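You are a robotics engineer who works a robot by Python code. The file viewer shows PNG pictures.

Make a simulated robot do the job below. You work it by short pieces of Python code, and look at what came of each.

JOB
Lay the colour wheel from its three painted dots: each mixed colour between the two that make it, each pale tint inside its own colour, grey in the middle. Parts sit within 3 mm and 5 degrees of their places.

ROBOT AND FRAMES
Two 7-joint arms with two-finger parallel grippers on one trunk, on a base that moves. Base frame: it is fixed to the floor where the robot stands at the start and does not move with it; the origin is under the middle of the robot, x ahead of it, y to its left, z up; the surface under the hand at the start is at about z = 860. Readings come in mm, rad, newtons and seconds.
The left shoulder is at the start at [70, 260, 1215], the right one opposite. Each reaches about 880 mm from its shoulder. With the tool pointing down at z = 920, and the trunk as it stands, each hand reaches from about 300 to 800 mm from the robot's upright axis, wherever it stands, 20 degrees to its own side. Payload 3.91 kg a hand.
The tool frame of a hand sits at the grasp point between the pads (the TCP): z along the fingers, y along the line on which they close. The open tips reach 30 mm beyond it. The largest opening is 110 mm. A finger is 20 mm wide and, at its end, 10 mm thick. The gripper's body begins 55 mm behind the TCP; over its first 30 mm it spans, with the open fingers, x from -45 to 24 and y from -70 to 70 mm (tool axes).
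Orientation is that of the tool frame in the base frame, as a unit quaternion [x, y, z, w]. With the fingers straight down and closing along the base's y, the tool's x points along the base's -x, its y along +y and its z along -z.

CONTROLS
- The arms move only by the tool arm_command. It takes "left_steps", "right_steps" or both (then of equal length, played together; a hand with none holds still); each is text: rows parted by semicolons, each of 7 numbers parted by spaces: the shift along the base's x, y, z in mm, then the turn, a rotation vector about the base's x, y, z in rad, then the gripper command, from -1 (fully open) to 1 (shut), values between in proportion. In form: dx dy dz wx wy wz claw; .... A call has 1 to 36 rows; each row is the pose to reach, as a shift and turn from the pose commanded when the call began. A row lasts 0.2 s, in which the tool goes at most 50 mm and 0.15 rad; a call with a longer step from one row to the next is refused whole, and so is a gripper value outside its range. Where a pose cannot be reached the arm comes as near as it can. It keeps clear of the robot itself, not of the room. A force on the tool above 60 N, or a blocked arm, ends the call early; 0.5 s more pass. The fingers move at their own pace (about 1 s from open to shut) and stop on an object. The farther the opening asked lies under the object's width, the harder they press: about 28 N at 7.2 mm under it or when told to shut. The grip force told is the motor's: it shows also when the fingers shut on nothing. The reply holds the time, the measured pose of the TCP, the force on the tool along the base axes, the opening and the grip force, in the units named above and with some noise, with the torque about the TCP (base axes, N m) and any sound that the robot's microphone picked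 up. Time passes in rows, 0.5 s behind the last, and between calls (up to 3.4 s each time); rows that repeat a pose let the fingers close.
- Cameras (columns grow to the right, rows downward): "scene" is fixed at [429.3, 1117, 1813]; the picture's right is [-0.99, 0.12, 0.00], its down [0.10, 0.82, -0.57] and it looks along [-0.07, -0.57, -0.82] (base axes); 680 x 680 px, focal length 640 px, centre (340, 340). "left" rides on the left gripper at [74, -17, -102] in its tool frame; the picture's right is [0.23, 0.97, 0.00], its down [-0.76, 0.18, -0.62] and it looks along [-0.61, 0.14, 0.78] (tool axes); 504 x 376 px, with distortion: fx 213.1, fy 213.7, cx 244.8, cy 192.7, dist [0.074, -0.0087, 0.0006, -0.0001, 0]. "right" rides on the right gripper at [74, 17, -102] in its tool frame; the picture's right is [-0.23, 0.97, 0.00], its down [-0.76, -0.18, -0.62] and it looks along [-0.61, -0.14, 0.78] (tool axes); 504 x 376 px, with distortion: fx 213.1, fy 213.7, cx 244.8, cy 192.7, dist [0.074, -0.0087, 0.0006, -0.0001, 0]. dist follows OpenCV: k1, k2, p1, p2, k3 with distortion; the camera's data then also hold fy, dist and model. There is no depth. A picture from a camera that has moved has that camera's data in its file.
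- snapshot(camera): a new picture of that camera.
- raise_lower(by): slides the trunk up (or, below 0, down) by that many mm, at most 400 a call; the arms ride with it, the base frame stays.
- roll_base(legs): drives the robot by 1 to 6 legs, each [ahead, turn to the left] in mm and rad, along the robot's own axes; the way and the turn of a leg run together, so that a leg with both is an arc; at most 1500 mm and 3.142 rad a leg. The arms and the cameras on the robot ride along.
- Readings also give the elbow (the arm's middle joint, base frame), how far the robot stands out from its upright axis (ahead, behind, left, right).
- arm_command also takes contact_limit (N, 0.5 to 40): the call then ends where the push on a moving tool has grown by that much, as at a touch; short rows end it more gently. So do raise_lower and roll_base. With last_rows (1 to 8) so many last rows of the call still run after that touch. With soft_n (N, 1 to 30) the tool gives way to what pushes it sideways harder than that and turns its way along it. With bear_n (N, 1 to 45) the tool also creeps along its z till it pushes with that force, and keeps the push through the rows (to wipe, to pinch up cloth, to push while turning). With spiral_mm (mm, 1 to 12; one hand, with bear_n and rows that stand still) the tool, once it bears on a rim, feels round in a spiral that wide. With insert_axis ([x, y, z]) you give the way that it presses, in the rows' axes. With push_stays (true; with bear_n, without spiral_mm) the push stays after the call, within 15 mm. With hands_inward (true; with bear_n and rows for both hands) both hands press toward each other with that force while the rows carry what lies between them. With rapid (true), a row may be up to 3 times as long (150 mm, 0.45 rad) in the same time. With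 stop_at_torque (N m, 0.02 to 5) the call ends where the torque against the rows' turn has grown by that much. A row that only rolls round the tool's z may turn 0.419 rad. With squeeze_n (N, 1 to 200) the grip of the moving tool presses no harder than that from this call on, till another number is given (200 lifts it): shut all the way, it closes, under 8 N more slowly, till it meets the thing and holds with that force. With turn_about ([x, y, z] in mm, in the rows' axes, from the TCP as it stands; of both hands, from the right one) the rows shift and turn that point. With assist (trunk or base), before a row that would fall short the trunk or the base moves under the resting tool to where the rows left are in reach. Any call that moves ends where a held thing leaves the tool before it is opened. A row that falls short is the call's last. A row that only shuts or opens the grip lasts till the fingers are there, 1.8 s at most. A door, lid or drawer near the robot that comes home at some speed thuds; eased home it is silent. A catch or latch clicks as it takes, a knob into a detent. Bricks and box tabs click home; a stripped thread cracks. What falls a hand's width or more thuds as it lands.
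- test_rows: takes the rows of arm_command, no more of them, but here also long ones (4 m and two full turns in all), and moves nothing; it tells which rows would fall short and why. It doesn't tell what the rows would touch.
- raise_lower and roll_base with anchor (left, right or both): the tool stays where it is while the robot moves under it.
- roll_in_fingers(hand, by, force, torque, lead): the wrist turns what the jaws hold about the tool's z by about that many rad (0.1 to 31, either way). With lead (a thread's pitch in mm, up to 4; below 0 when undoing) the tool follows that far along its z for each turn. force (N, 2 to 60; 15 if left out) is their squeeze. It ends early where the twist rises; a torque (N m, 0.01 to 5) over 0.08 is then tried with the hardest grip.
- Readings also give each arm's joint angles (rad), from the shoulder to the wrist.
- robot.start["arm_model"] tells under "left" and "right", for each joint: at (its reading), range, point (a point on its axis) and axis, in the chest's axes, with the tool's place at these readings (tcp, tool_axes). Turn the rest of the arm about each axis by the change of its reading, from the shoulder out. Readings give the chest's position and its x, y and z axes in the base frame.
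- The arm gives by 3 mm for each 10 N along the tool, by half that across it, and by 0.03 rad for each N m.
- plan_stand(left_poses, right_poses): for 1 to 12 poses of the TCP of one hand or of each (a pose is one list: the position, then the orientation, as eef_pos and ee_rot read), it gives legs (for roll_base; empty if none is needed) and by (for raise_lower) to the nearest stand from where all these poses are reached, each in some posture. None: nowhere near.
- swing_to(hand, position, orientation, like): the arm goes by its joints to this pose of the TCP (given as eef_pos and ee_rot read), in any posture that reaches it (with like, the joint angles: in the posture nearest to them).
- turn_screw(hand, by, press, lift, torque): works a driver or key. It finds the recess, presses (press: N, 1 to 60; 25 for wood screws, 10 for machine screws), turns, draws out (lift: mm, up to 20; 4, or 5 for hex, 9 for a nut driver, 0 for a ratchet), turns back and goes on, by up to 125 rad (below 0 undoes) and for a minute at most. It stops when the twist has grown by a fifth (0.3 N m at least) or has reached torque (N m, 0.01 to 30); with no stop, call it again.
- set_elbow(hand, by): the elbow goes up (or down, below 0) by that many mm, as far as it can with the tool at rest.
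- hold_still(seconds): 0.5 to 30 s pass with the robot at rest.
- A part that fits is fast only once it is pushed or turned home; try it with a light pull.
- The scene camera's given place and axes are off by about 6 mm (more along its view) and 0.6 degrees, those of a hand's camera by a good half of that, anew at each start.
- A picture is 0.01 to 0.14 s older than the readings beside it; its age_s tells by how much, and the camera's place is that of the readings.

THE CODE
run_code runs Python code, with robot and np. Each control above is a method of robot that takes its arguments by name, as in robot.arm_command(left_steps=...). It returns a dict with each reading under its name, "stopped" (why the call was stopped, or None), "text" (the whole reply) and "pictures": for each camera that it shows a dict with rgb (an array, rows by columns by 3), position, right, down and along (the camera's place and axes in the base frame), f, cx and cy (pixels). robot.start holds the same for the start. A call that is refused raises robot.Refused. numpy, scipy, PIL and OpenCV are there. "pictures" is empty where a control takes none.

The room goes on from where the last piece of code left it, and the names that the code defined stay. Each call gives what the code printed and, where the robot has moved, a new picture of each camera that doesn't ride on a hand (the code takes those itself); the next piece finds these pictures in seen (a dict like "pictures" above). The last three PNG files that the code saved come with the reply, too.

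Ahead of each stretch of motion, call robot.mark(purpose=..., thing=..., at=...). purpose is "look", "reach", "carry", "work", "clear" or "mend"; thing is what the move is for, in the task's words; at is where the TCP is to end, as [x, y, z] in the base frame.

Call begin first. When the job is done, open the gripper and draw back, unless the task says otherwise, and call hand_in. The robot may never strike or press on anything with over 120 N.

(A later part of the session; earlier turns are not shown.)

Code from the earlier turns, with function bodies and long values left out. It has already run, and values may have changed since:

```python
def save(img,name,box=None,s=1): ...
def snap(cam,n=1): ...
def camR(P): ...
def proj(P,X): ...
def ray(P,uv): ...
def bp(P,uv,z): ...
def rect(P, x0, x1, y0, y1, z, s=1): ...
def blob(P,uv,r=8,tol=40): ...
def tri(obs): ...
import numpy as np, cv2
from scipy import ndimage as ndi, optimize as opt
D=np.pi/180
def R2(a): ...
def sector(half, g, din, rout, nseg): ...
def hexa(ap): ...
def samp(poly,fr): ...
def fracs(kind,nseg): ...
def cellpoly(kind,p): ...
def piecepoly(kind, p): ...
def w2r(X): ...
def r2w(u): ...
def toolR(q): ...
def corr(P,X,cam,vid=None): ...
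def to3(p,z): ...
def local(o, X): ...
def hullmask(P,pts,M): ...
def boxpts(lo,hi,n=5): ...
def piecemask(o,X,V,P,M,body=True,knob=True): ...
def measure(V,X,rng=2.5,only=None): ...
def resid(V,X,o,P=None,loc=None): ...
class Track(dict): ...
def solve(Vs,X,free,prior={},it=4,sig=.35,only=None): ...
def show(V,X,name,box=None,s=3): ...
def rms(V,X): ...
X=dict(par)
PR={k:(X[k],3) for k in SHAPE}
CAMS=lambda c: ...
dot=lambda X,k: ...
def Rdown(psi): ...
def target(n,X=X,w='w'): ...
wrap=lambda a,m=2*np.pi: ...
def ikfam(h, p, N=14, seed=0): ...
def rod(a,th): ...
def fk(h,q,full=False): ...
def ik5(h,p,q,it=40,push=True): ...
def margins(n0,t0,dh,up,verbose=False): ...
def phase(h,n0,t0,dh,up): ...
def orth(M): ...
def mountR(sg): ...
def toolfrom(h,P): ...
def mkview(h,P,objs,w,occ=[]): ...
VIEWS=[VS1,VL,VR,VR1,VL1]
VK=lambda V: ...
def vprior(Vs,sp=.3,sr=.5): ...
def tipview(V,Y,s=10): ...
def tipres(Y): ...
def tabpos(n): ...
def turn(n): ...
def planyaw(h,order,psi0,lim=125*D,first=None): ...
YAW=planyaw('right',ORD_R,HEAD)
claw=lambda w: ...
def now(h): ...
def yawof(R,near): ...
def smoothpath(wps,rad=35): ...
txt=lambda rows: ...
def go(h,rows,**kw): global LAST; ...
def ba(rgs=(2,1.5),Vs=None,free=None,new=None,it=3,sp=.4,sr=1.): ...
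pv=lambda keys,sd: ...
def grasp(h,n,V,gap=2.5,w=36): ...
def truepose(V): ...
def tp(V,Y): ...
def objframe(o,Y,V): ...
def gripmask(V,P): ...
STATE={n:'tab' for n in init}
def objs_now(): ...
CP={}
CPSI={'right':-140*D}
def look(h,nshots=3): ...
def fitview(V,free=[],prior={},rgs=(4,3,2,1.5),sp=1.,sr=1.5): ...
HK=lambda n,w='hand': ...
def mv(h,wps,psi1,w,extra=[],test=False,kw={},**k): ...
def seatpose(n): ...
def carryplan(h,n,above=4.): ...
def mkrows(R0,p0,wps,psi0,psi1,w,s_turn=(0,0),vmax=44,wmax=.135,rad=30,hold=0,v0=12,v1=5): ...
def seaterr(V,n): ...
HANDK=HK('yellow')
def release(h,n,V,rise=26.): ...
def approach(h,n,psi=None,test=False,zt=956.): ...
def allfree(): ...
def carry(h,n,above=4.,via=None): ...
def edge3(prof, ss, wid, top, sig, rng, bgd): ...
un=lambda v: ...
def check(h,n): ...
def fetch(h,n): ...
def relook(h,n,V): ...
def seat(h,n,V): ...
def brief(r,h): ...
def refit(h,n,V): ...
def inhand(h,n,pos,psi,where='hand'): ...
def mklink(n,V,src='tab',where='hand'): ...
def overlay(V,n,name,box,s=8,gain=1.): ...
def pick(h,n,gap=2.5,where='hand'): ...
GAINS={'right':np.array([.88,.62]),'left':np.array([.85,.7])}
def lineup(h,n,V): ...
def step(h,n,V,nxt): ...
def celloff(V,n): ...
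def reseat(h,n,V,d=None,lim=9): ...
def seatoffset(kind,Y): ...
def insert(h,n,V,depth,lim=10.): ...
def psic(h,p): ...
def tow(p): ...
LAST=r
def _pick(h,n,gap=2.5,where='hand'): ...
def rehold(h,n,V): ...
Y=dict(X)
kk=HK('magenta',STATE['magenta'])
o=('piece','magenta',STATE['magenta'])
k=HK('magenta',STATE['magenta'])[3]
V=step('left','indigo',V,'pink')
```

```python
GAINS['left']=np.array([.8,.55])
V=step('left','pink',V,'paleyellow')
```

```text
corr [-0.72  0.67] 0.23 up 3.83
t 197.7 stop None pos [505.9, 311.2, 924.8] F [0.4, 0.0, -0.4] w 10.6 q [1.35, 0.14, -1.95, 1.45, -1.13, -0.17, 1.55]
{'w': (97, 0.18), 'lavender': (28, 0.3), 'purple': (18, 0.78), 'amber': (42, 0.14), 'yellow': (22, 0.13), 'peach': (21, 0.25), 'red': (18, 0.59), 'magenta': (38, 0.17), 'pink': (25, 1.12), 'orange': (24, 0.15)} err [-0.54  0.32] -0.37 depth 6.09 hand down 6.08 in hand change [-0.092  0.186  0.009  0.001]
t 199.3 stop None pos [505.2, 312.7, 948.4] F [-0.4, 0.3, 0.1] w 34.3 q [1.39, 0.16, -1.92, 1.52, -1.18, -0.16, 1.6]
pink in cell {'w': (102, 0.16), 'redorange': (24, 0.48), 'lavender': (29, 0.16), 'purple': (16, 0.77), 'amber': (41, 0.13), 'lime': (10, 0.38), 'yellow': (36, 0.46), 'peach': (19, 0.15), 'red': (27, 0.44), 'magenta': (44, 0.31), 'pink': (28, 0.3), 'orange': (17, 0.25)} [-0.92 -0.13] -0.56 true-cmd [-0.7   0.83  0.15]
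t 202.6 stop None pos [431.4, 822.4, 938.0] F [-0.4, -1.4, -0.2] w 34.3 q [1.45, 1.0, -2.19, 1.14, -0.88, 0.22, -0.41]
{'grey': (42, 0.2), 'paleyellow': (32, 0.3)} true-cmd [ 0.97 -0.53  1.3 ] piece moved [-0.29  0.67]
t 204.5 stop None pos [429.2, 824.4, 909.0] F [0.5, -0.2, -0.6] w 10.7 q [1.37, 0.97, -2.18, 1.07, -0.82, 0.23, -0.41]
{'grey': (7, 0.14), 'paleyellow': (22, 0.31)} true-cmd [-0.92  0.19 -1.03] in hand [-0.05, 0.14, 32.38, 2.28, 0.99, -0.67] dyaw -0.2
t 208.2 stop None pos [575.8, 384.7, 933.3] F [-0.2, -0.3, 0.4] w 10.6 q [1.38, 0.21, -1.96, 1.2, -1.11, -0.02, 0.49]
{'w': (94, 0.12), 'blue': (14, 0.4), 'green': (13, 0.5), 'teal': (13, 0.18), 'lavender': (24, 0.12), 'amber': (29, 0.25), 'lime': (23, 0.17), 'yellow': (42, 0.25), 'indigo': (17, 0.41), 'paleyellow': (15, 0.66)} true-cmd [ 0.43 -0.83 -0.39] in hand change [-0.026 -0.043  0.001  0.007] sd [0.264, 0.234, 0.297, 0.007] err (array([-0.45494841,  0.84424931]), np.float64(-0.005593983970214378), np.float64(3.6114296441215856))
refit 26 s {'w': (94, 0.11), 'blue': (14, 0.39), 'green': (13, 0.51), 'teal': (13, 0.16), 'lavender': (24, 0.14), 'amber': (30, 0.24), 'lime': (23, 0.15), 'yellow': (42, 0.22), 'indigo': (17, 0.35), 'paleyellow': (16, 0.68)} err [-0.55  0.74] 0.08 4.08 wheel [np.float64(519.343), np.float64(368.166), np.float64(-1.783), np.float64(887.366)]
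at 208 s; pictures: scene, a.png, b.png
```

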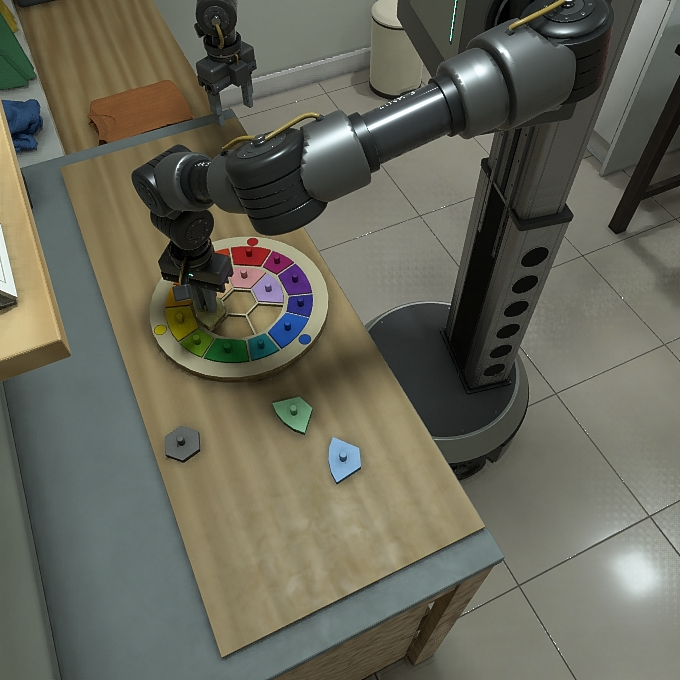

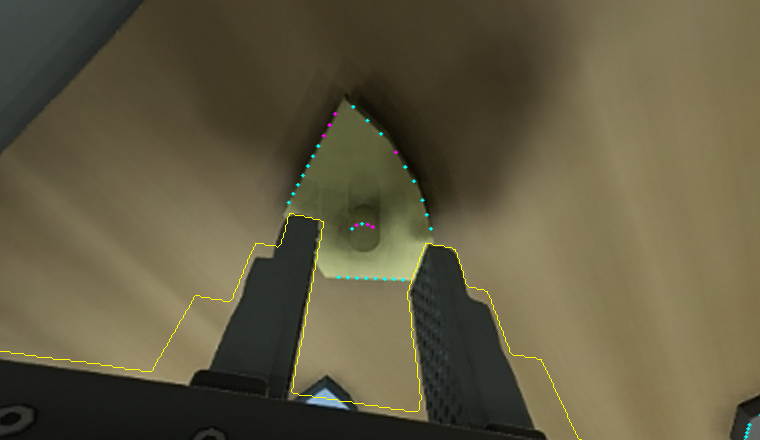

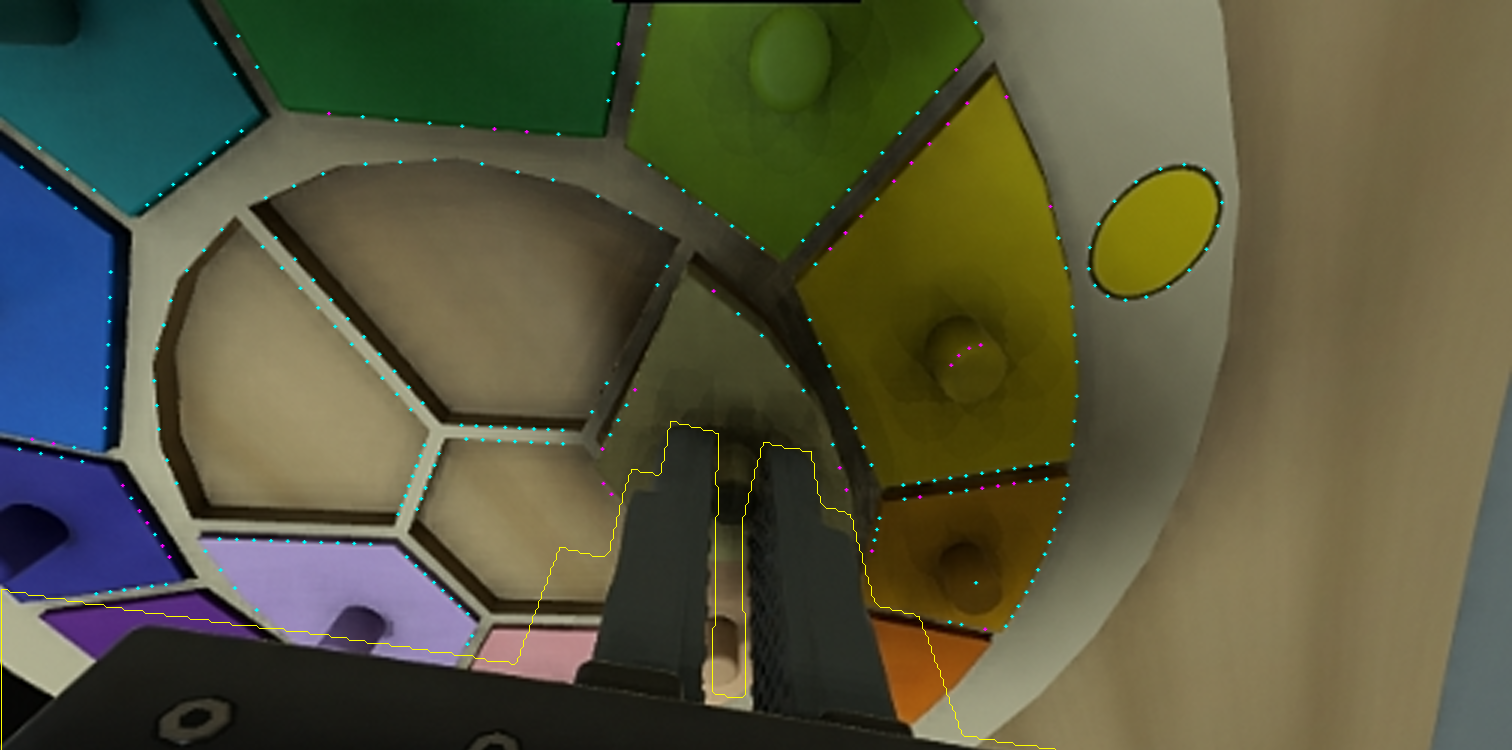

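```python
Vg=VIEWS[-2]; print([round(float(X[k]),3) for k in HK('paleyellow')])
overlay(V,'paleyellow','a.png',(190,75,300,200),9,2.5); overlay(Vg,'paleyellow','b.png',(190,75,300,200),9,2.)
```

```text
[0.038, 0.123, 31.983, 2.284, 0.07, -0.025]
at 208 s; pictures: a.png, b.png
```

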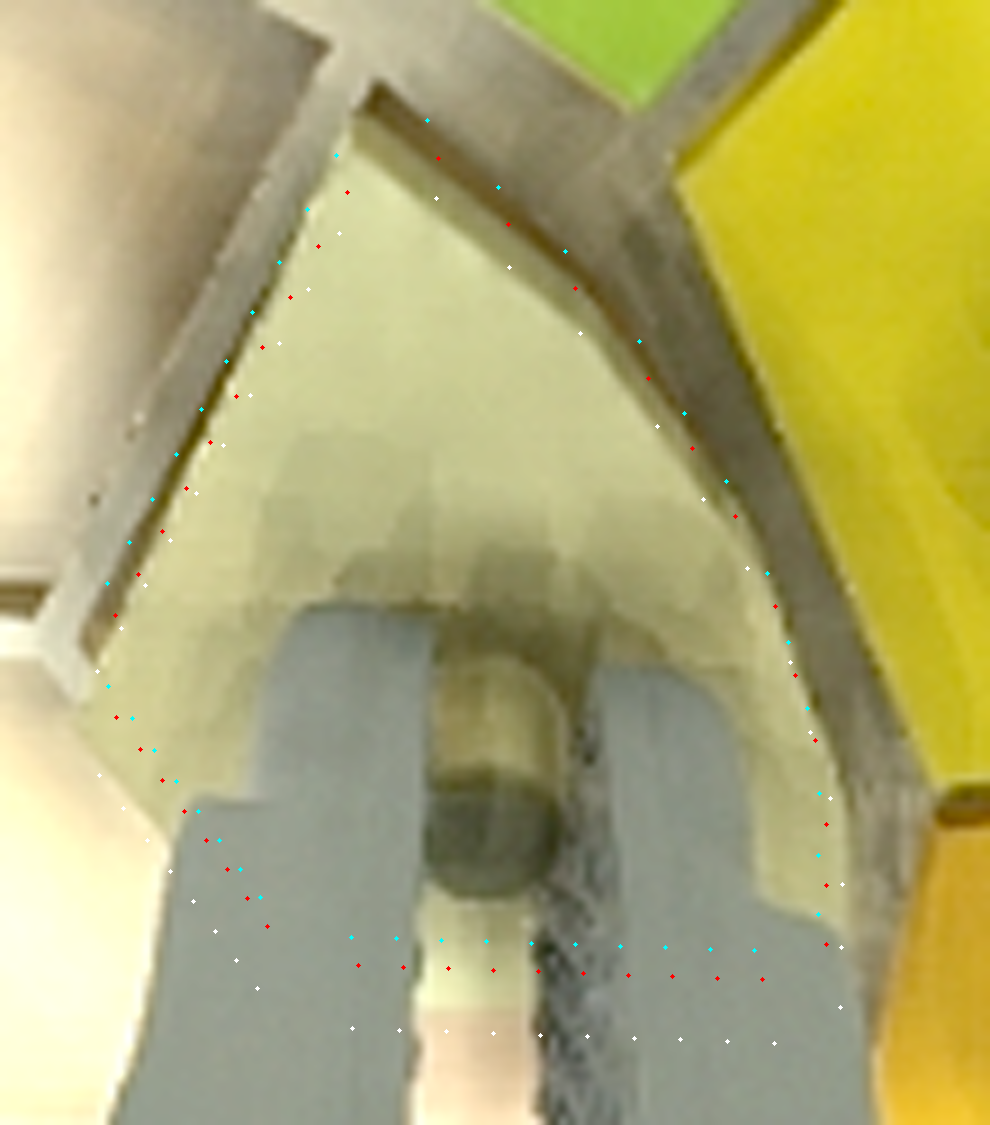

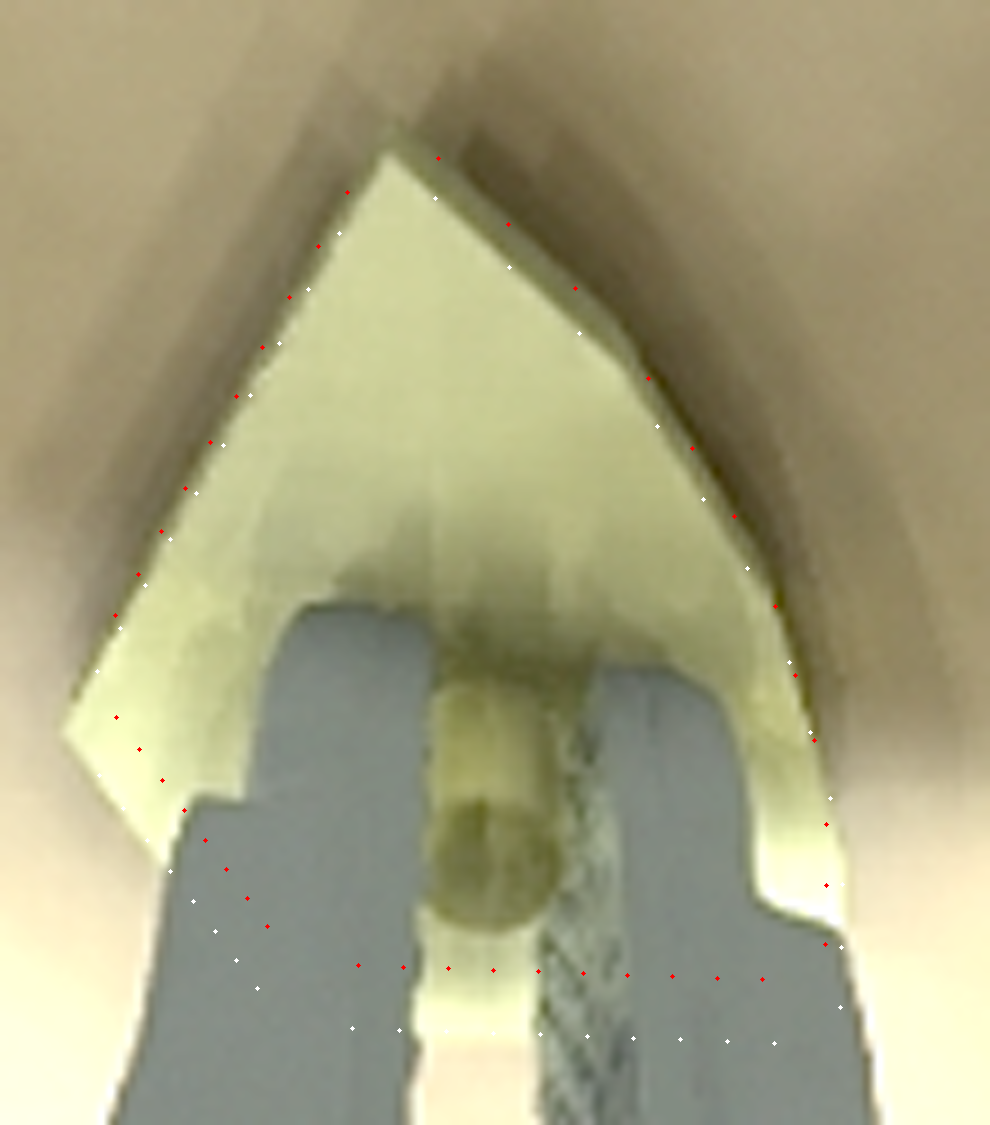

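```python
n='paleyellow'; k0=HK(n); Y=dict(X); o=('piece',n,'hand')
toim=lambda u:(np.array(u,float)+.5)/9-.5+[190,75]
q=piecepoly('tint',X)
for W_,pts in((Vg,[(388,150),(62,735),(622,372),(495,862)]),(V,[(352,148),(72,712),(592,345),(492,833)])):
    Pc=corr(W_['P'],X,'left',W_['id']); R,t=objframe(o,X,W_); L3=np.vstack([to3(q,0),[[0,0,X['kh']]]]); U=proj(Pc,L3@R.T+t)
    idx=[int(np.linalg.norm(U-toim(p),axis=1).argmin()) for p in pts]
    def f(v):
        Y.update(zip(k0,v)); R,t=objframe(o,Y,W_)
        return np.r_[((proj(Pc,L3[idx]@R.T+t)-toim(pts))/.4).ravel(),v[1]/.4,v[4]/8,v[5]/60,(v[2]-32)/3]
    so=opt.least_squares(f,[X[k] for k in k0]); print(idx,so.x.round(3),so.fun.round(1))
print(LAST['left_gripper_width'],LAST['left_grip_force'])
```

```text
[5, 6, 4, 7] [ -0.079   0.284  31.547   2.285   6.209 -42.301] [-0.4 -0.5  0.7  0.4  0.9  0.3 -1.5 -0.2  0.7  0.8 -0.7 -0.2]
[5, 6, 4, 7] [-0.083  0.049 37.182  2.339  9.127 36.771] [-0.6 -1.4  1.6  1.2  1.5  0.7 -2.5 -0.2  0.1  1.1  0.6  1.7]
10.6 28.0
at 208 s; pictures: none, as the robot has not moved
```

```python
def rehold(h,n,V,dz=0,da=0,sz=.5):
    old=STATE[n]; new='hand%d'%(len(HANDK)); k0=HK(n,old); k=HK(n,new)
    X.update({a:X[b] for a,b in zip(k,k0)}); X[k[2]]+=dz; X[k[3]]+=da
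    PR.update(zip(k,[(X[k0[0]],1.5),(0,.4),(X[k[2]],sz),(X[k[3]],.1),(0,8),(0,20)])); HANDK.extend(k); STATE[n]=new
    o=('piece',n,new); V['objs']=[o if q==('piece',n,old) else q for q in V['objs']]; V['m'].pop(('piece',n,old),None)
    for rg in(3,2.5,2,1.5):
        measure(V,X,rg,only=[o]); sd=solve([V],X,k,PR,only=[o],sig=.35 if rg<3 else 1)
    print('new hold',[round(float(X[a]-X[b]),3) for a,b in zip(k,k0)],[round(float(sd[a]),3) for a in k],rms(V,X)[n])
rehold('left',n,V,4.2,.05,2.)
print(resid(V,X,('piece',n,STATE[n])).round(2)); print(seaterr(V,n),celloff(V,n)); overlay(V,n,'a.png',(190,75,300,200),9,2.5)
```

```text
new hold [0.111, -0.16, 3.413, 0.063, -0.168, -6.282] [0.353, 0.207, 0.973, 0.011, 7.587, 15.733] (22, 0.2)
[-0.18 -0.08 -0.41 -0.16 -0.32  0.09  0.13  0.29 -0.29 -0.29  0.09 -0.52
  0.09 -0.23 -0.34  0.25  0.26  0.16  0.12  0.11 -0.21 -0.04]
(array([-0.448854  ,  0.57586649]), np.float64(-0.061216443191022485), np.float64(0.6712156093182102)) (array([ 0.25, -0.69]), np.float64(3.51), np.float64(0.67))
at 208 s; pictures: a.png
```

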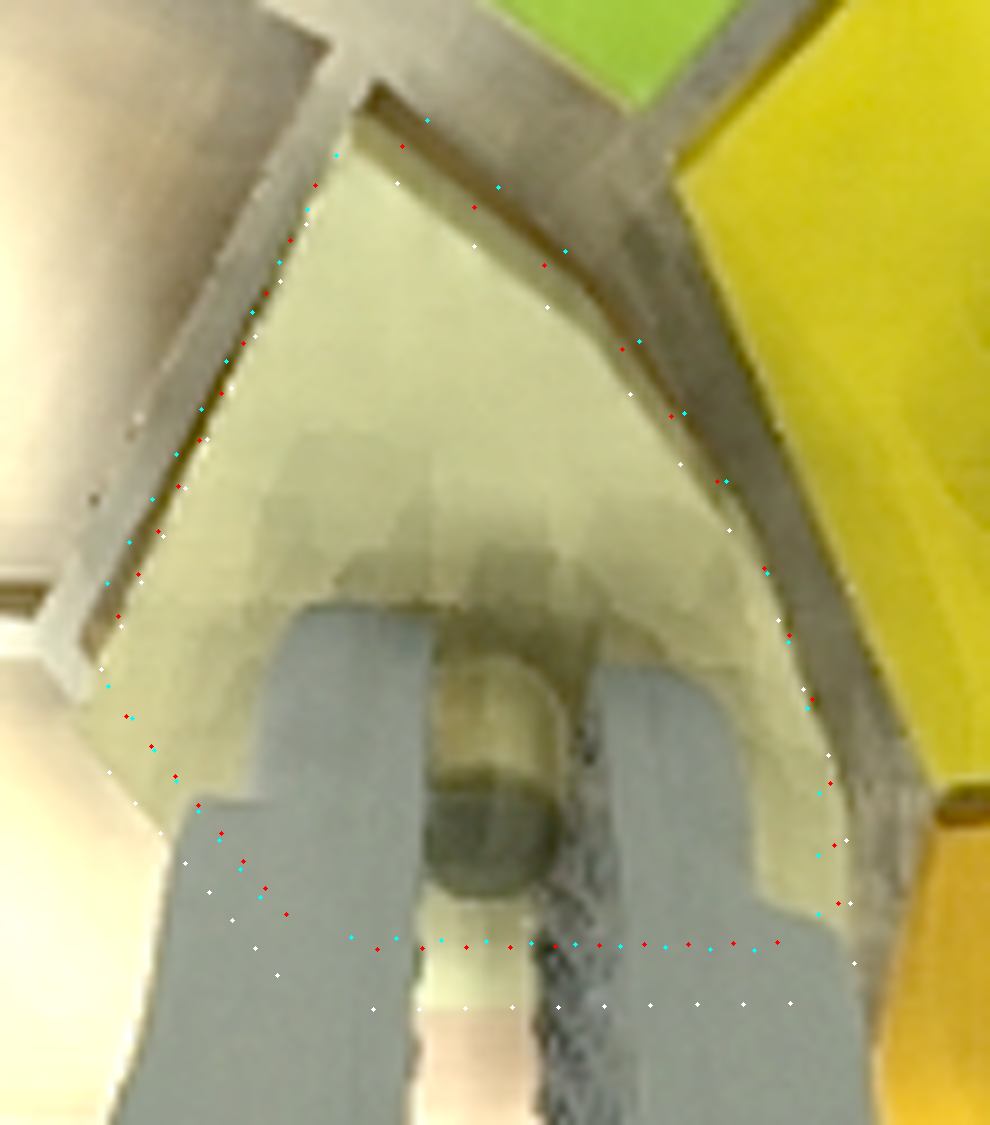

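```python
def lineup(h,n,V,to=1.5):
    d,da,up=seaterr(V,n); t_=tp(V,X)[1]; dc=d*GAINS[h]; dz=up-to
    r=go(h,[np.r_[dc,-dz*f,0,0,da*f,1.] for f in(.6,1)]); CPSI[h]+=da; CP[h]=t_+np.r_[d,-dz]
    kk=HK(n,STATE[n]); old={q:X[q] for q in kk}
    Vn=look(h); fitview(Vn,kk,{q:(old[q],s_) for q,s_ in zip(kk,(.2,.15,.3,.006,3,5))}); VIEWS.append(Vn); e=seaterr(Vn,n); CP[h]=tp(Vn,X)[1]
    print('lineup applied',dc.round(2),'left',e[0].round(2),round(e[1]/D,2),round(e[2],2),rms(Vn,X),[round(float(X[q]-old[q]),3) for q in kk]); return Vn
V=lineup('left',n,V,1.8); overlay(V,n,'a.png',(190,75,300,200),9,2.5)
```

```text
t 208.8 stop None pos [574.4, 387.6, 933.2] F [-0.5, -0.1, -0.5] w 10.6 q [1.39, 0.21, -1.97, 1.21, -1.1, -0.02, 0.44]
lineup applied [-0.36  0.32] left [0.71 0.04] -0.26 1.04 {'w': (95, 0.12), 'blue': (17, 0.42), 'green': (15, 0.46), 'teal': (16, 0.15), 'lavender': (22, 0.13), 'amber': (38, 0.33), 'lime': (21, 0.1), 'yellow': (40, 0.26), 'indigo': (17, 0.41), 'paleyellow': (22, 0.2), 'orange': (10, 0.14)} [0.061, -0.065, 0.02, 0.0, -0.016, -0.384]
at 209 s; pictures: scene, a.png
```

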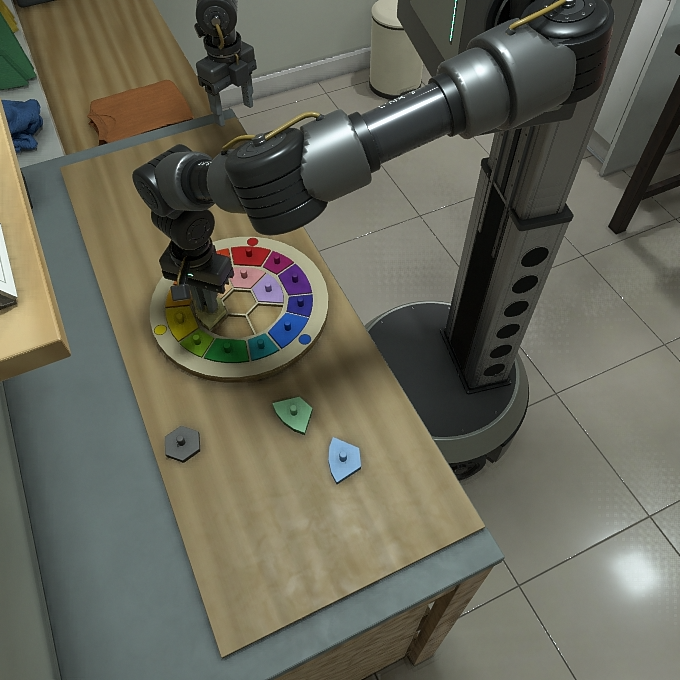

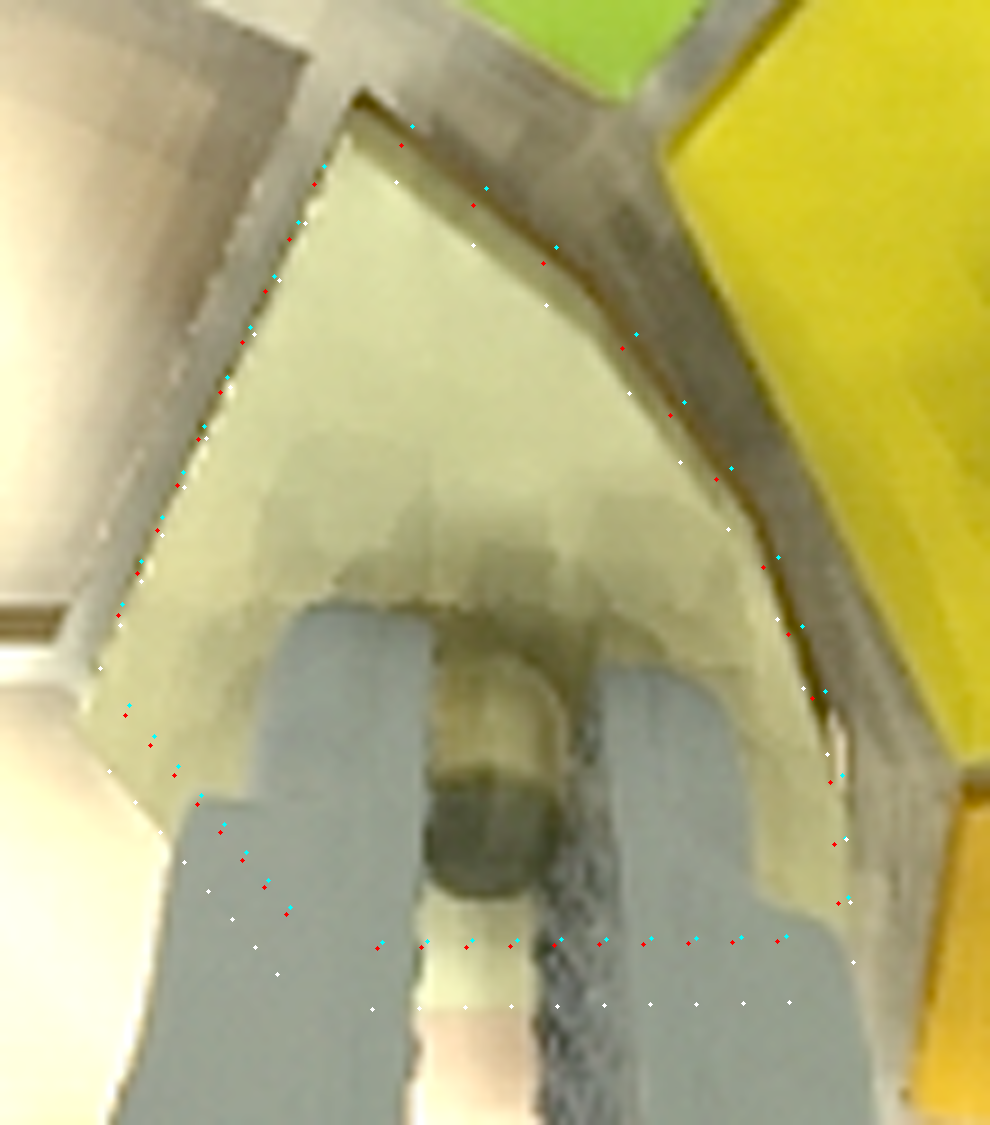

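```python
_carry=carry
def carry(h,n,above=5.5,via=None): return _carry(h,n,above,via)
V=step('left','paleyellow',V,'mint')
```

```text
corr [0.71 0.04] -0.26 up 1.04
t 210.3 stop None pos [574.8, 387.1, 926.1] F [0.8, 0.4, 1.1] w 10.6 q [1.38, 0.2, -1.98, 1.18, -1.09, -0.02, 0.42]
{'w': (97, 0.1), 'blue': (14, 0.37), 'green': (15, 0.5), 'teal': (15, 0.15), 'lavender': (20, 0.13), 'amber': (37, 0.38), 'lime': (22, 0.21), 'yellow': (41, 0.25), 'indigo': (11, 0.48), 'paleyellow': (18, 0.36), 'orange': (10, 0.12)} err [0.16 0.25] 0.58 depth 6.3 hand down 6.36 in hand change [-0.126  0.087 -0.061 -0.005]
t 212.0 stop None pos [575.2, 386.9, 951.0] F [0.7, 0.2, -1.0] w 33.8 q [1.42, 0.22, -1.95, 1.25, -1.13, -0.02, 0.45]
paleyellow in cell {'w': (100, 0.1), 'blue': (22, 0.82), 'green': (16, 0.39), 'teal': (25, 0.2), 'lavender': (22, 0.11), 'purple': (14, 0.14), 'amber': (30, 0.43), 'lime': (22, 0.14), 'yellow': (40, 0.2), 'peach': (32, 0.17), 'indigo': (37, 0.38), 'paleyellow': (22, 0.12), 'pink': (8, 1.16)} [0.08 0.95] -0.1 true-cmd [-0.18  0.24 -0.11]
t 214.7 stop None pos [439.1, 608.5, 937.4] F [1.1, -0.6, 0.3] w 33.8 q [1.48, 0.84, -2.16, 1.71, -0.93, -0.14, -0.59]
{'w': (41, 0.09), 'blue': (41, 0.34), 'green': (14, 0.37), 'teal': (42, 0.3), 'lavender': (20, 0.27), 'purple': (15, 0.35), 'indigo': (15, 0.67), 'mint': (35, 0.09), 'lightblue': (47, 0.06)} true-cmd [ 0.67 -0.7   1.72] piece moved [ 0.06 -0.12]
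t 216.6 stop None pos [438.9, 608.0, 910.3] F [0.1, -0.3, 0.2] w 10.5 q [1.42, 0.82, -2.16, 1.64, -0.87, -0.15, -0.63]
{'w': (13, 0.13), 'blue': (15, 0.21), 'green': (7, 0.32), 'teal': (37, 0.39), 'mint': (24, 0.07), 'lightblue': (39, 0.07)} true-cmd [ 0.12  0.51 -0.15] in hand [-0.29, 0.1, 32.36, 3.54, -2.69, 0.02] dyaw -0.17
t 219.2 stop None pos [531.4, 425.5, 933.3] F [0.1, -0.3, -0.5] w 10.5 q [1.38, 0.38, -1.95, 1.44, -1.1, -0.12, 0.33]
{'w': (50, 0.1), 'blue': (43, 0.17), 'green': (33, 0.21), 'teal': (40, 0.36), 'amber': (35, 0.36), 'lime': (39, 0.18), 'yellow': (45, 0.24), 'peach': (14, 0.39), 'paleyellow': (23, 0.22), 'mint': (24, 0.1), 'orange': (27, 0.1)} true-cmd [-0.88 -0.6  -1.42] in hand change [ 0.13  -0.037 -0.038  0.003] sd [0.144, 0.133, 0.256, 0.004] err (array([0.79062502, 0.50958153]), np.float64(-0.000605869088611044), np.float64(4.120421044862155))
refit 24 s {'w': (50, 0.1), 'blue': (43, 0.21), 'green': (33, 0.18), 'teal': (40, 0.31), 'amber': (35, 0.34), 'lime': (39, 0.17), 'yellow': (45, 0.22), 'peach': (14, 0.39), 'paleyellow': (23, 0.14), 'mint': (24, 0.17), 'orange': (27, 0.13)} err [0.8  0.56] 0.05 4.14 wheel [np.float64(519.352), np.float64(368.201), np.float64(-1.783), np.float64(887.32)]
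at 219 s; pictures: scene, a.png, b.png
```

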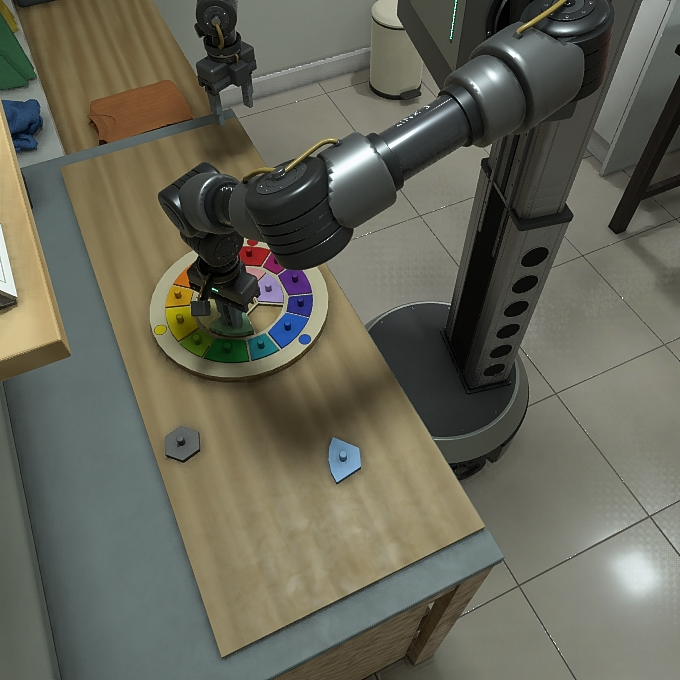

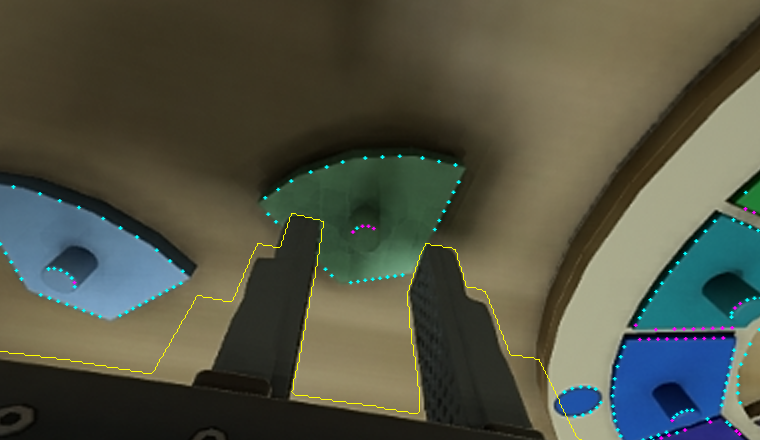

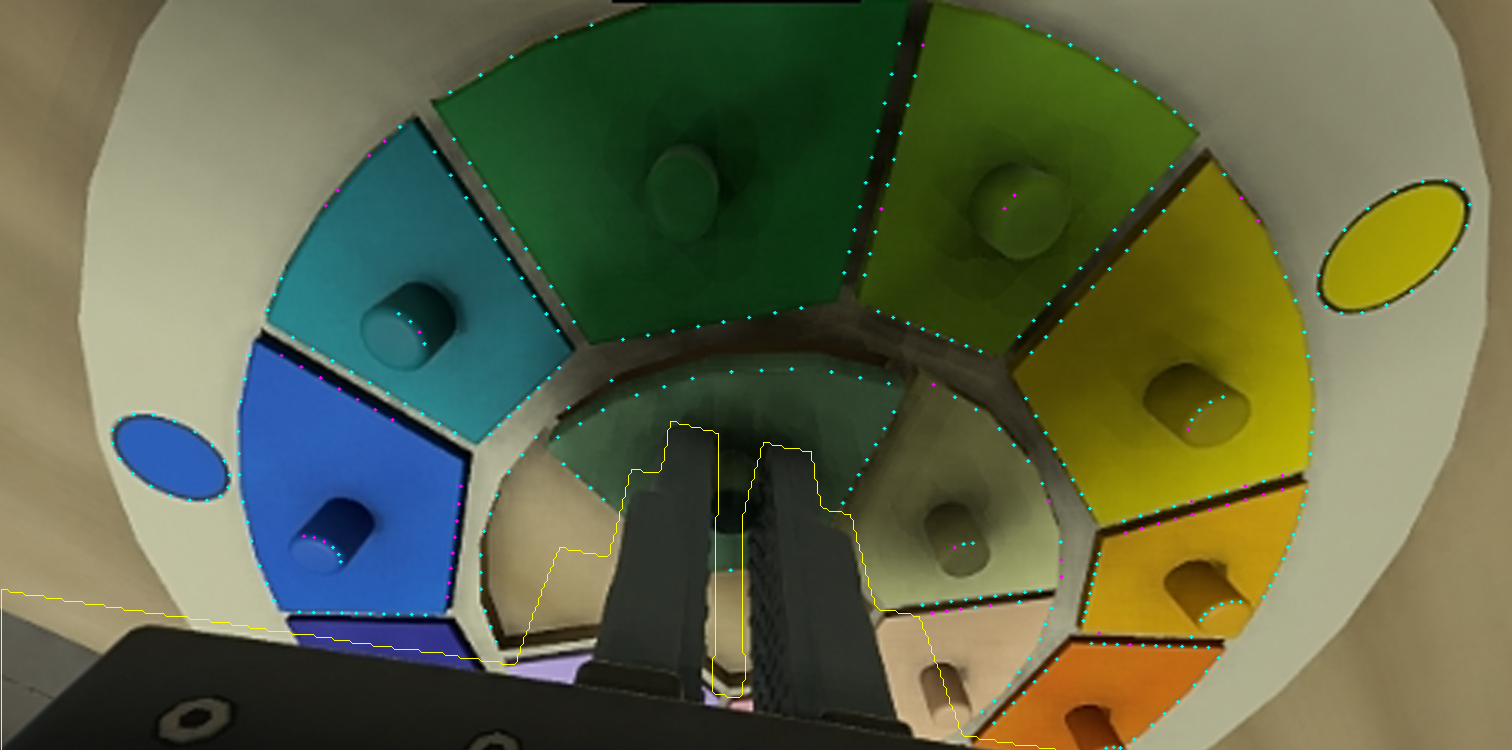

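```python
V=step('left','mint',V,'lightblue')
```

```text
corr [0.8  0.56] 0.05 up 4.14
t 220.9 stop None pos [531.2, 427.0, 924.3] F [-1.0, -1.4, 0.7] w 10.6 q [1.36, 0.37, -1.95, 1.41, -1.08, -0.12, 0.31]
{'w': (42, 0.1), 'blue': (35, 0.55), 'green': (32, 0.13), 'teal': (44, 0.37), 'amber': (37, 0.25), 'lime': (42, 0.15), 'yellow': (45, 0.14), 'peach': (15, 0.38), 'paleyellow': (30, 0.23), 'mint': (24, 0.09), 'orange': (21, 0.07)} err [-0.02 -0.55] 0.06 depth 5.98 hand down 6.05 in hand change [-0.031  0.051 -0.065 -0.001]
t 222.7 stop None pos [532.8, 428.4, 947.7] F [-0.2, -0.2, -0.8] w 34.0 q [1.4, 0.39, -1.93, 1.47, -1.13, -0.11, 0.34]
mint in cell {'w': (59, 0.09), 'blue': (38, 0.28), 'green': (35, 0.12), 'teal': (40, 0.33), 'lavender': (10, 0.28), 'amber': (29, 0.33), 'lime': (40, 0.1), 'yellow': (43, 0.26), 'peach': (10, 0.53), 'indigo': (12, 0.15), 'paleyellow': (26, 0.18), 'mint': (31, 0.08), 'pink': (7, 0.18), 'orange': (21, 0.09)} [-0.06 -0.53] 0.08 true-cmd [0.61 0.79 0.63]
t 225.4 stop None pos [368.2, 699.0, 936.8] F [0.6, -0.3, 0.5] w 34.0 q [1.46, 1.13, -2.15, 1.75, -0.91, -0.16, -1.02]
{'lightblue': (34, 0.07)} true-cmd [-0.65 -0.88  0.31] piece moved [0.05 0.27]
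t 227.2 stop None pos [370.0, 700.3, 909.8] F [-0.1, -0.8, 0.3] w 10.8 q [1.39, 1.09, -2.15, 1.69, -0.84, -0.16, -1.05]
{'lightblue': (24, 0.07)} true-cmd [0.31 0.02 0.09] in hand [-0.34, 0.03, 32.22, 9.3, 1.9, -0.73] dyaw 0.2
t 233.0 stop None pos [474.7, 408.7, 933.6] F [0.2, -0.7, 0.1] w 10.8 q [1.33, 0.43, -1.88, 1.68, -1.19, -0.26, 2.08]
{'blue': (35, 0.21), 'green': (31, 0.22), 'teal': (43, 0.5), 'lavender': (27, 0.52), 'purple': (43, 0.33), 'lime': (17, 0.08), 'red': (14, 0.28), 'indigo': (24, 0.12), 'mint': (8, 0.11), 'lightblue': (24, 0.13), 'magenta': (38, 0.36), 'pink': (13, 0.97)} true-cmd [-0.91  0.23 -0.37] in hand change [-0.049  0.092  0.009  0.   ] sd [0.133, 0.116, 0.239, 0.004] err (array([ 0.82138429, -0.37868666]), np.float64(-0.002665923191481845), np.float64(5.123014868398627))
refit 28 s {'blue': (35, 0.28), 'green': (32, 0.22), 'teal': (42, 0.39), 'lavender': (27, 0.52), 'purple': (42, 0.46), 'lime': (17, 0.08), 'red': (14, 0.29), 'indigo': (22, 0.09), 'mint': (8, 0.07), 'lightblue': (24, 0.21), 'magenta': (39, 0.31), 'pink': (13, 0.74)} err [ 0.84 -0.32] -0.11 5.09 wheel [np.float64(519.37), np.float64(368.213), np.float64(-1.783), np.float64(887.299)]
at 233 s; pictures: scene, a.png, b.png
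```

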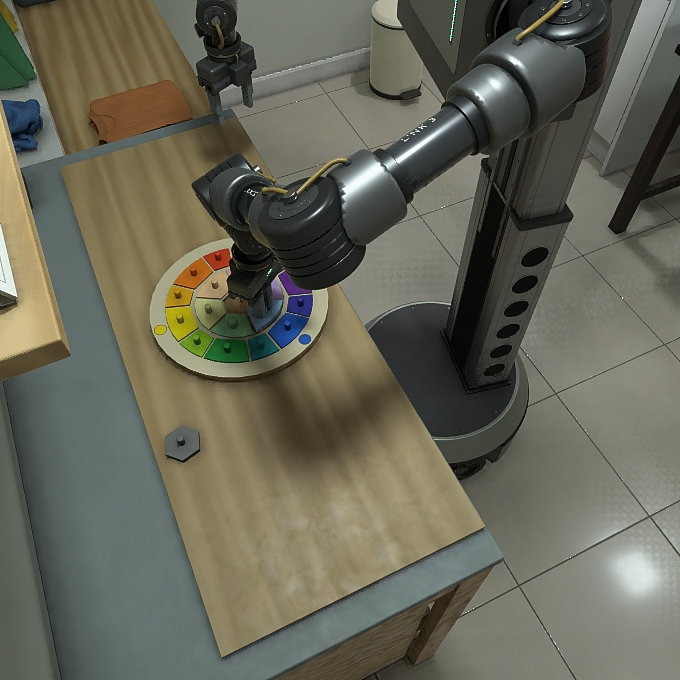

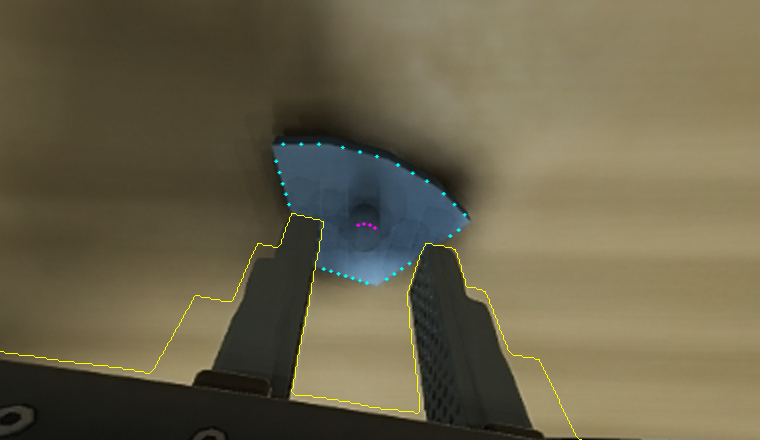

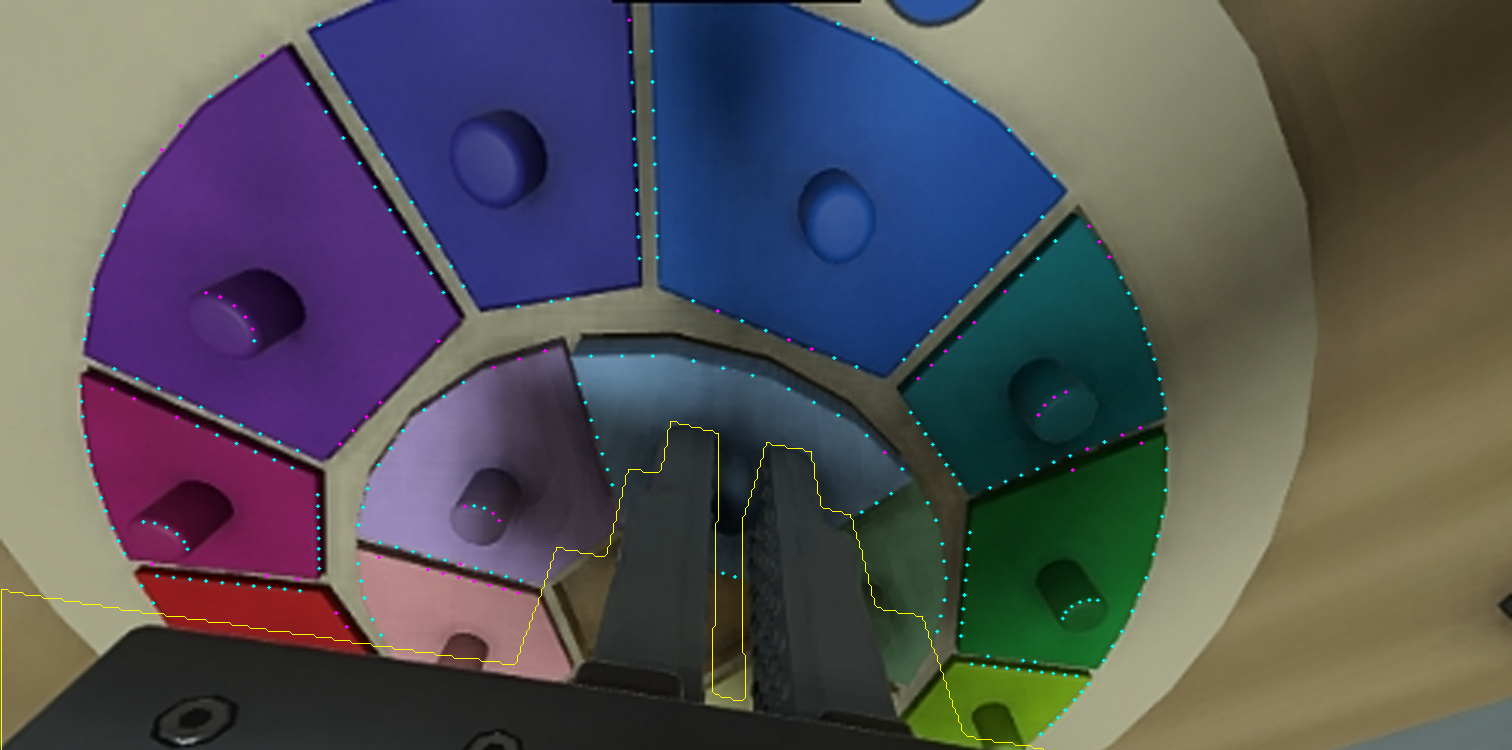

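```python
YAW['grey']=-65*D
V=step('left','lightblue',V,'grey')
```

```text
corr [ 0.84 -0.31] -0.11 up 5.09
t 234.7 stop None pos [477.1, 408.9, 922.3] F [0.5, 0.3, -0.5] w 10.8 q [1.31, 0.42, -1.88, 1.65, -1.17, -0.27, 2.05]
{'blue': (34, 0.35), 'green': (41, 0.34), 'teal': (46, 0.43), 'lavender': (36, 0.4), 'purple': (42, 0.35), 'lime': (15, 0.1), 'indigo': (27, 0.11), 'mint': (12, 0.14), 'lightblue': (23, 0.12), 'magenta': (34, 0.25), 'pink': (13, 0.85)} err [-0.19 -0.43] 0.03 depth 6.1 hand down 6.1 in hand change [ 0.157 -0.065 -0.007 -0.002]
t 236.4 stop None pos [475.3, 409.4, 948.0] F [-0.7, 0.7, -0.5] w 33.7 q [1.35, 0.43, -1.87, 1.7, -1.2, -0.25, 2.09]
lightblue in cell {'blue': (34, 0.25), 'green': (37, 0.36), 'teal': (44, 0.4), 'lavender': (26, 0.42), 'purple': (41, 0.38), 'lime': (12, 0.06), 'red': (19, 0.26), 'indigo': (18, 0.23), 'paleyellow': (9, 0.11), 'mint': (16, 0.33), 'lightblue': (29, 0.12), 'magenta': (40, 0.32), 'pink': (11, 0.29), 'peach': (6, 0.22)} [-0.11 -0.53] 0.34 true-cmd [-0.33  0.1  -0.17]
t 238.5 stop None pos [625.1, 640.2, 938.0] F [0.1, 0.3, 0.3] w 33.7 q [1.36, 0.33, -2.22, 0.51, -0.99, 0.49, 0.72]
{'grey': (36, 0.22), 'green': (8, 0.03)} true-cmd [1.15 0.69 1.33] piece moved [0.03 0.28]
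t 240.4 stop None pos [622.2, 639.9, 908.3] F [-0.2, -0.8, 0.3] w 10.6 q [1.3, 0.27, -2.33, 0.42, -0.89, 0.59, 0.78]
{'grey': (26, 0.13)} true-cmd [-0.52 -0.21 -0.87] in hand [0.48, 0.15, 32.32, 1.18, -0.28, -0.86] dyaw 0.08
t 243.2 stop None pos [519.5, 367.0, 933.4] F [0.4, -0.5, -0.4] w 10.6 q [1.32, 0.28, -1.86, 1.45, -1.18, -0.19, 1.75]
{'w': (22, 0.3), 'green': (35, 0.21), 'lavender': (43, 0.38), 'purple': (24, 0.72), 'lime': (43, 0.23), 'yellow': (32, 0.2), 'grey': (22, 0.46), 'red': (30, 0.24), 'paleyellow': (22, 0.27), 'mint': (42, 0.16), 'lightblue': (30, 0.38), 'magenta': (45, 0.38), 'pink': (17, 0.16), 'teal': (6, 0.1)} true-cmd [-0.42 -1.52 -1.11] in hand change [ 0.787 -0.464  0.109 -0.007] sd [0.148, 0.146, 0.291, 0.007] err (array([1.22765126, 1.3218499 ]), np.float64(0.0049367006527812896), np.float64(4.28080671146347))
refit 30 s {'w': (22, 0.27), 'green': (35, 0.25), 'lavender': (42, 0.28), 'purple': (24, 0.54), 'lime': (43, 0.14), 'yellow': (32, 0.18), 'grey': (22, 0.65), 'red': (30, 0.18), 'paleyellow': (22, 0.35), 'mint': (42, 0.16), 'lightblue': (30, 0.16), 'magenta': (45, 0.33), 'pink': (17, 0.27), 'teal': (7, 0.27)} err [0.99 1.4 ] 0.14 4.1 wheel [np.float64(519.365), np.float64(368.227), np.float64(-1.783), np.float64(887.303)]
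at 243 s; pictures: scene, a.png, b.png
```

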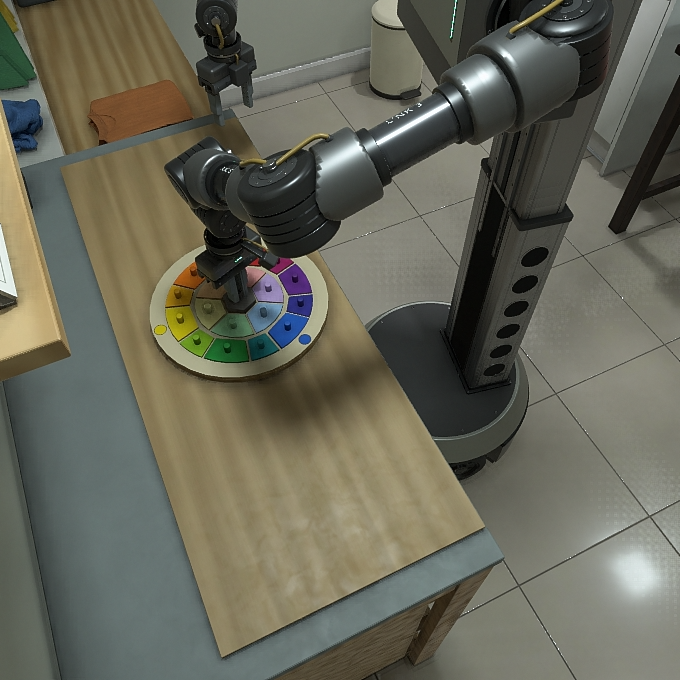

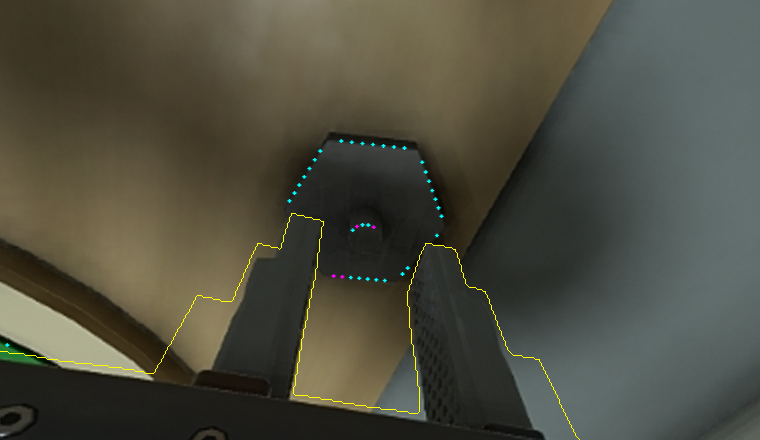

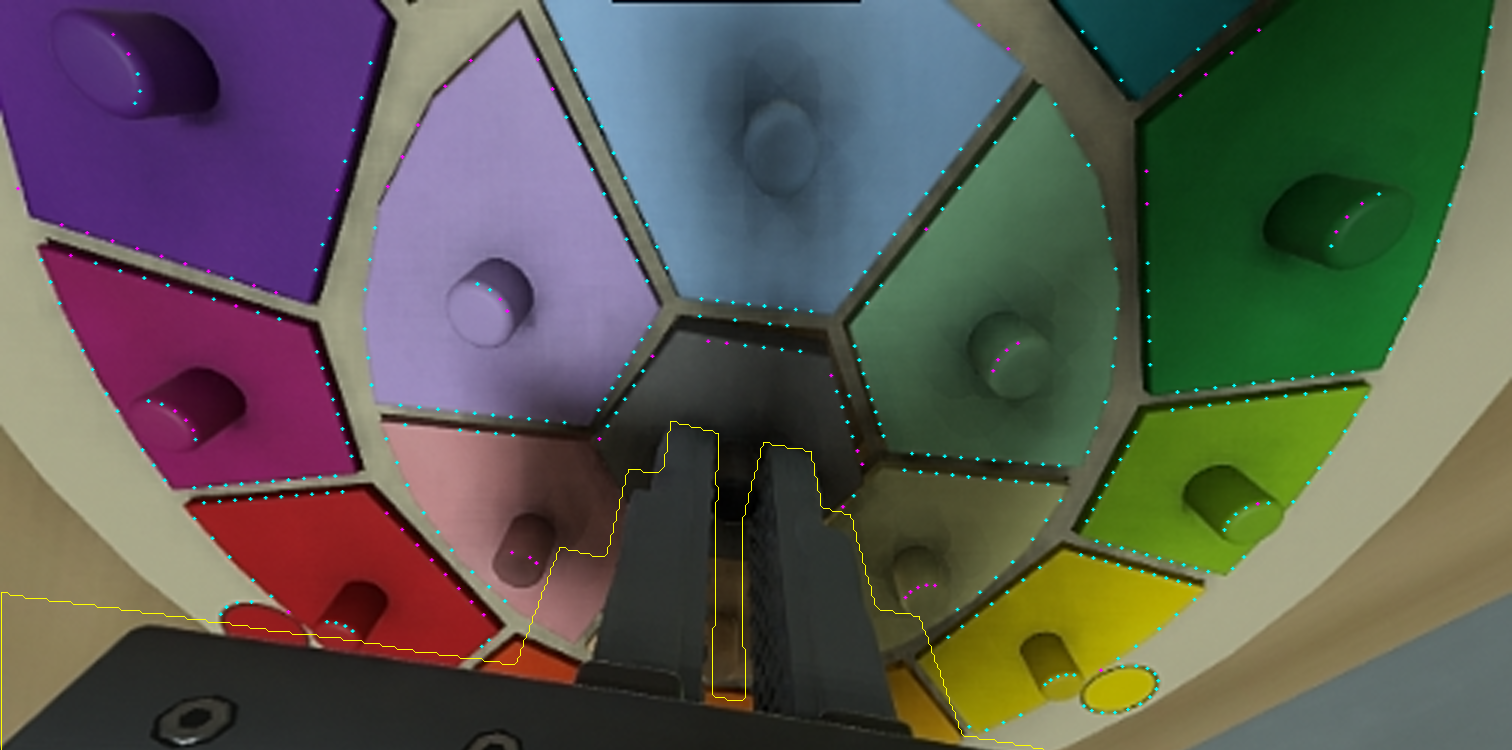

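```python
n='grey'; Vg=VIEWS[-2]; print([round(float(X[k]),3) for k in HK(n)])
overlay(V,n,'a.png',(190,90,300,200),9,3); overlay(Vg,n,'b.png',(190,90,300,200),9,2.5)
```

```text
[1.021, -0.244, 32.586, 1.179, 0.209, -4.752]
at 243 s; pictures: a.png, b.png
```

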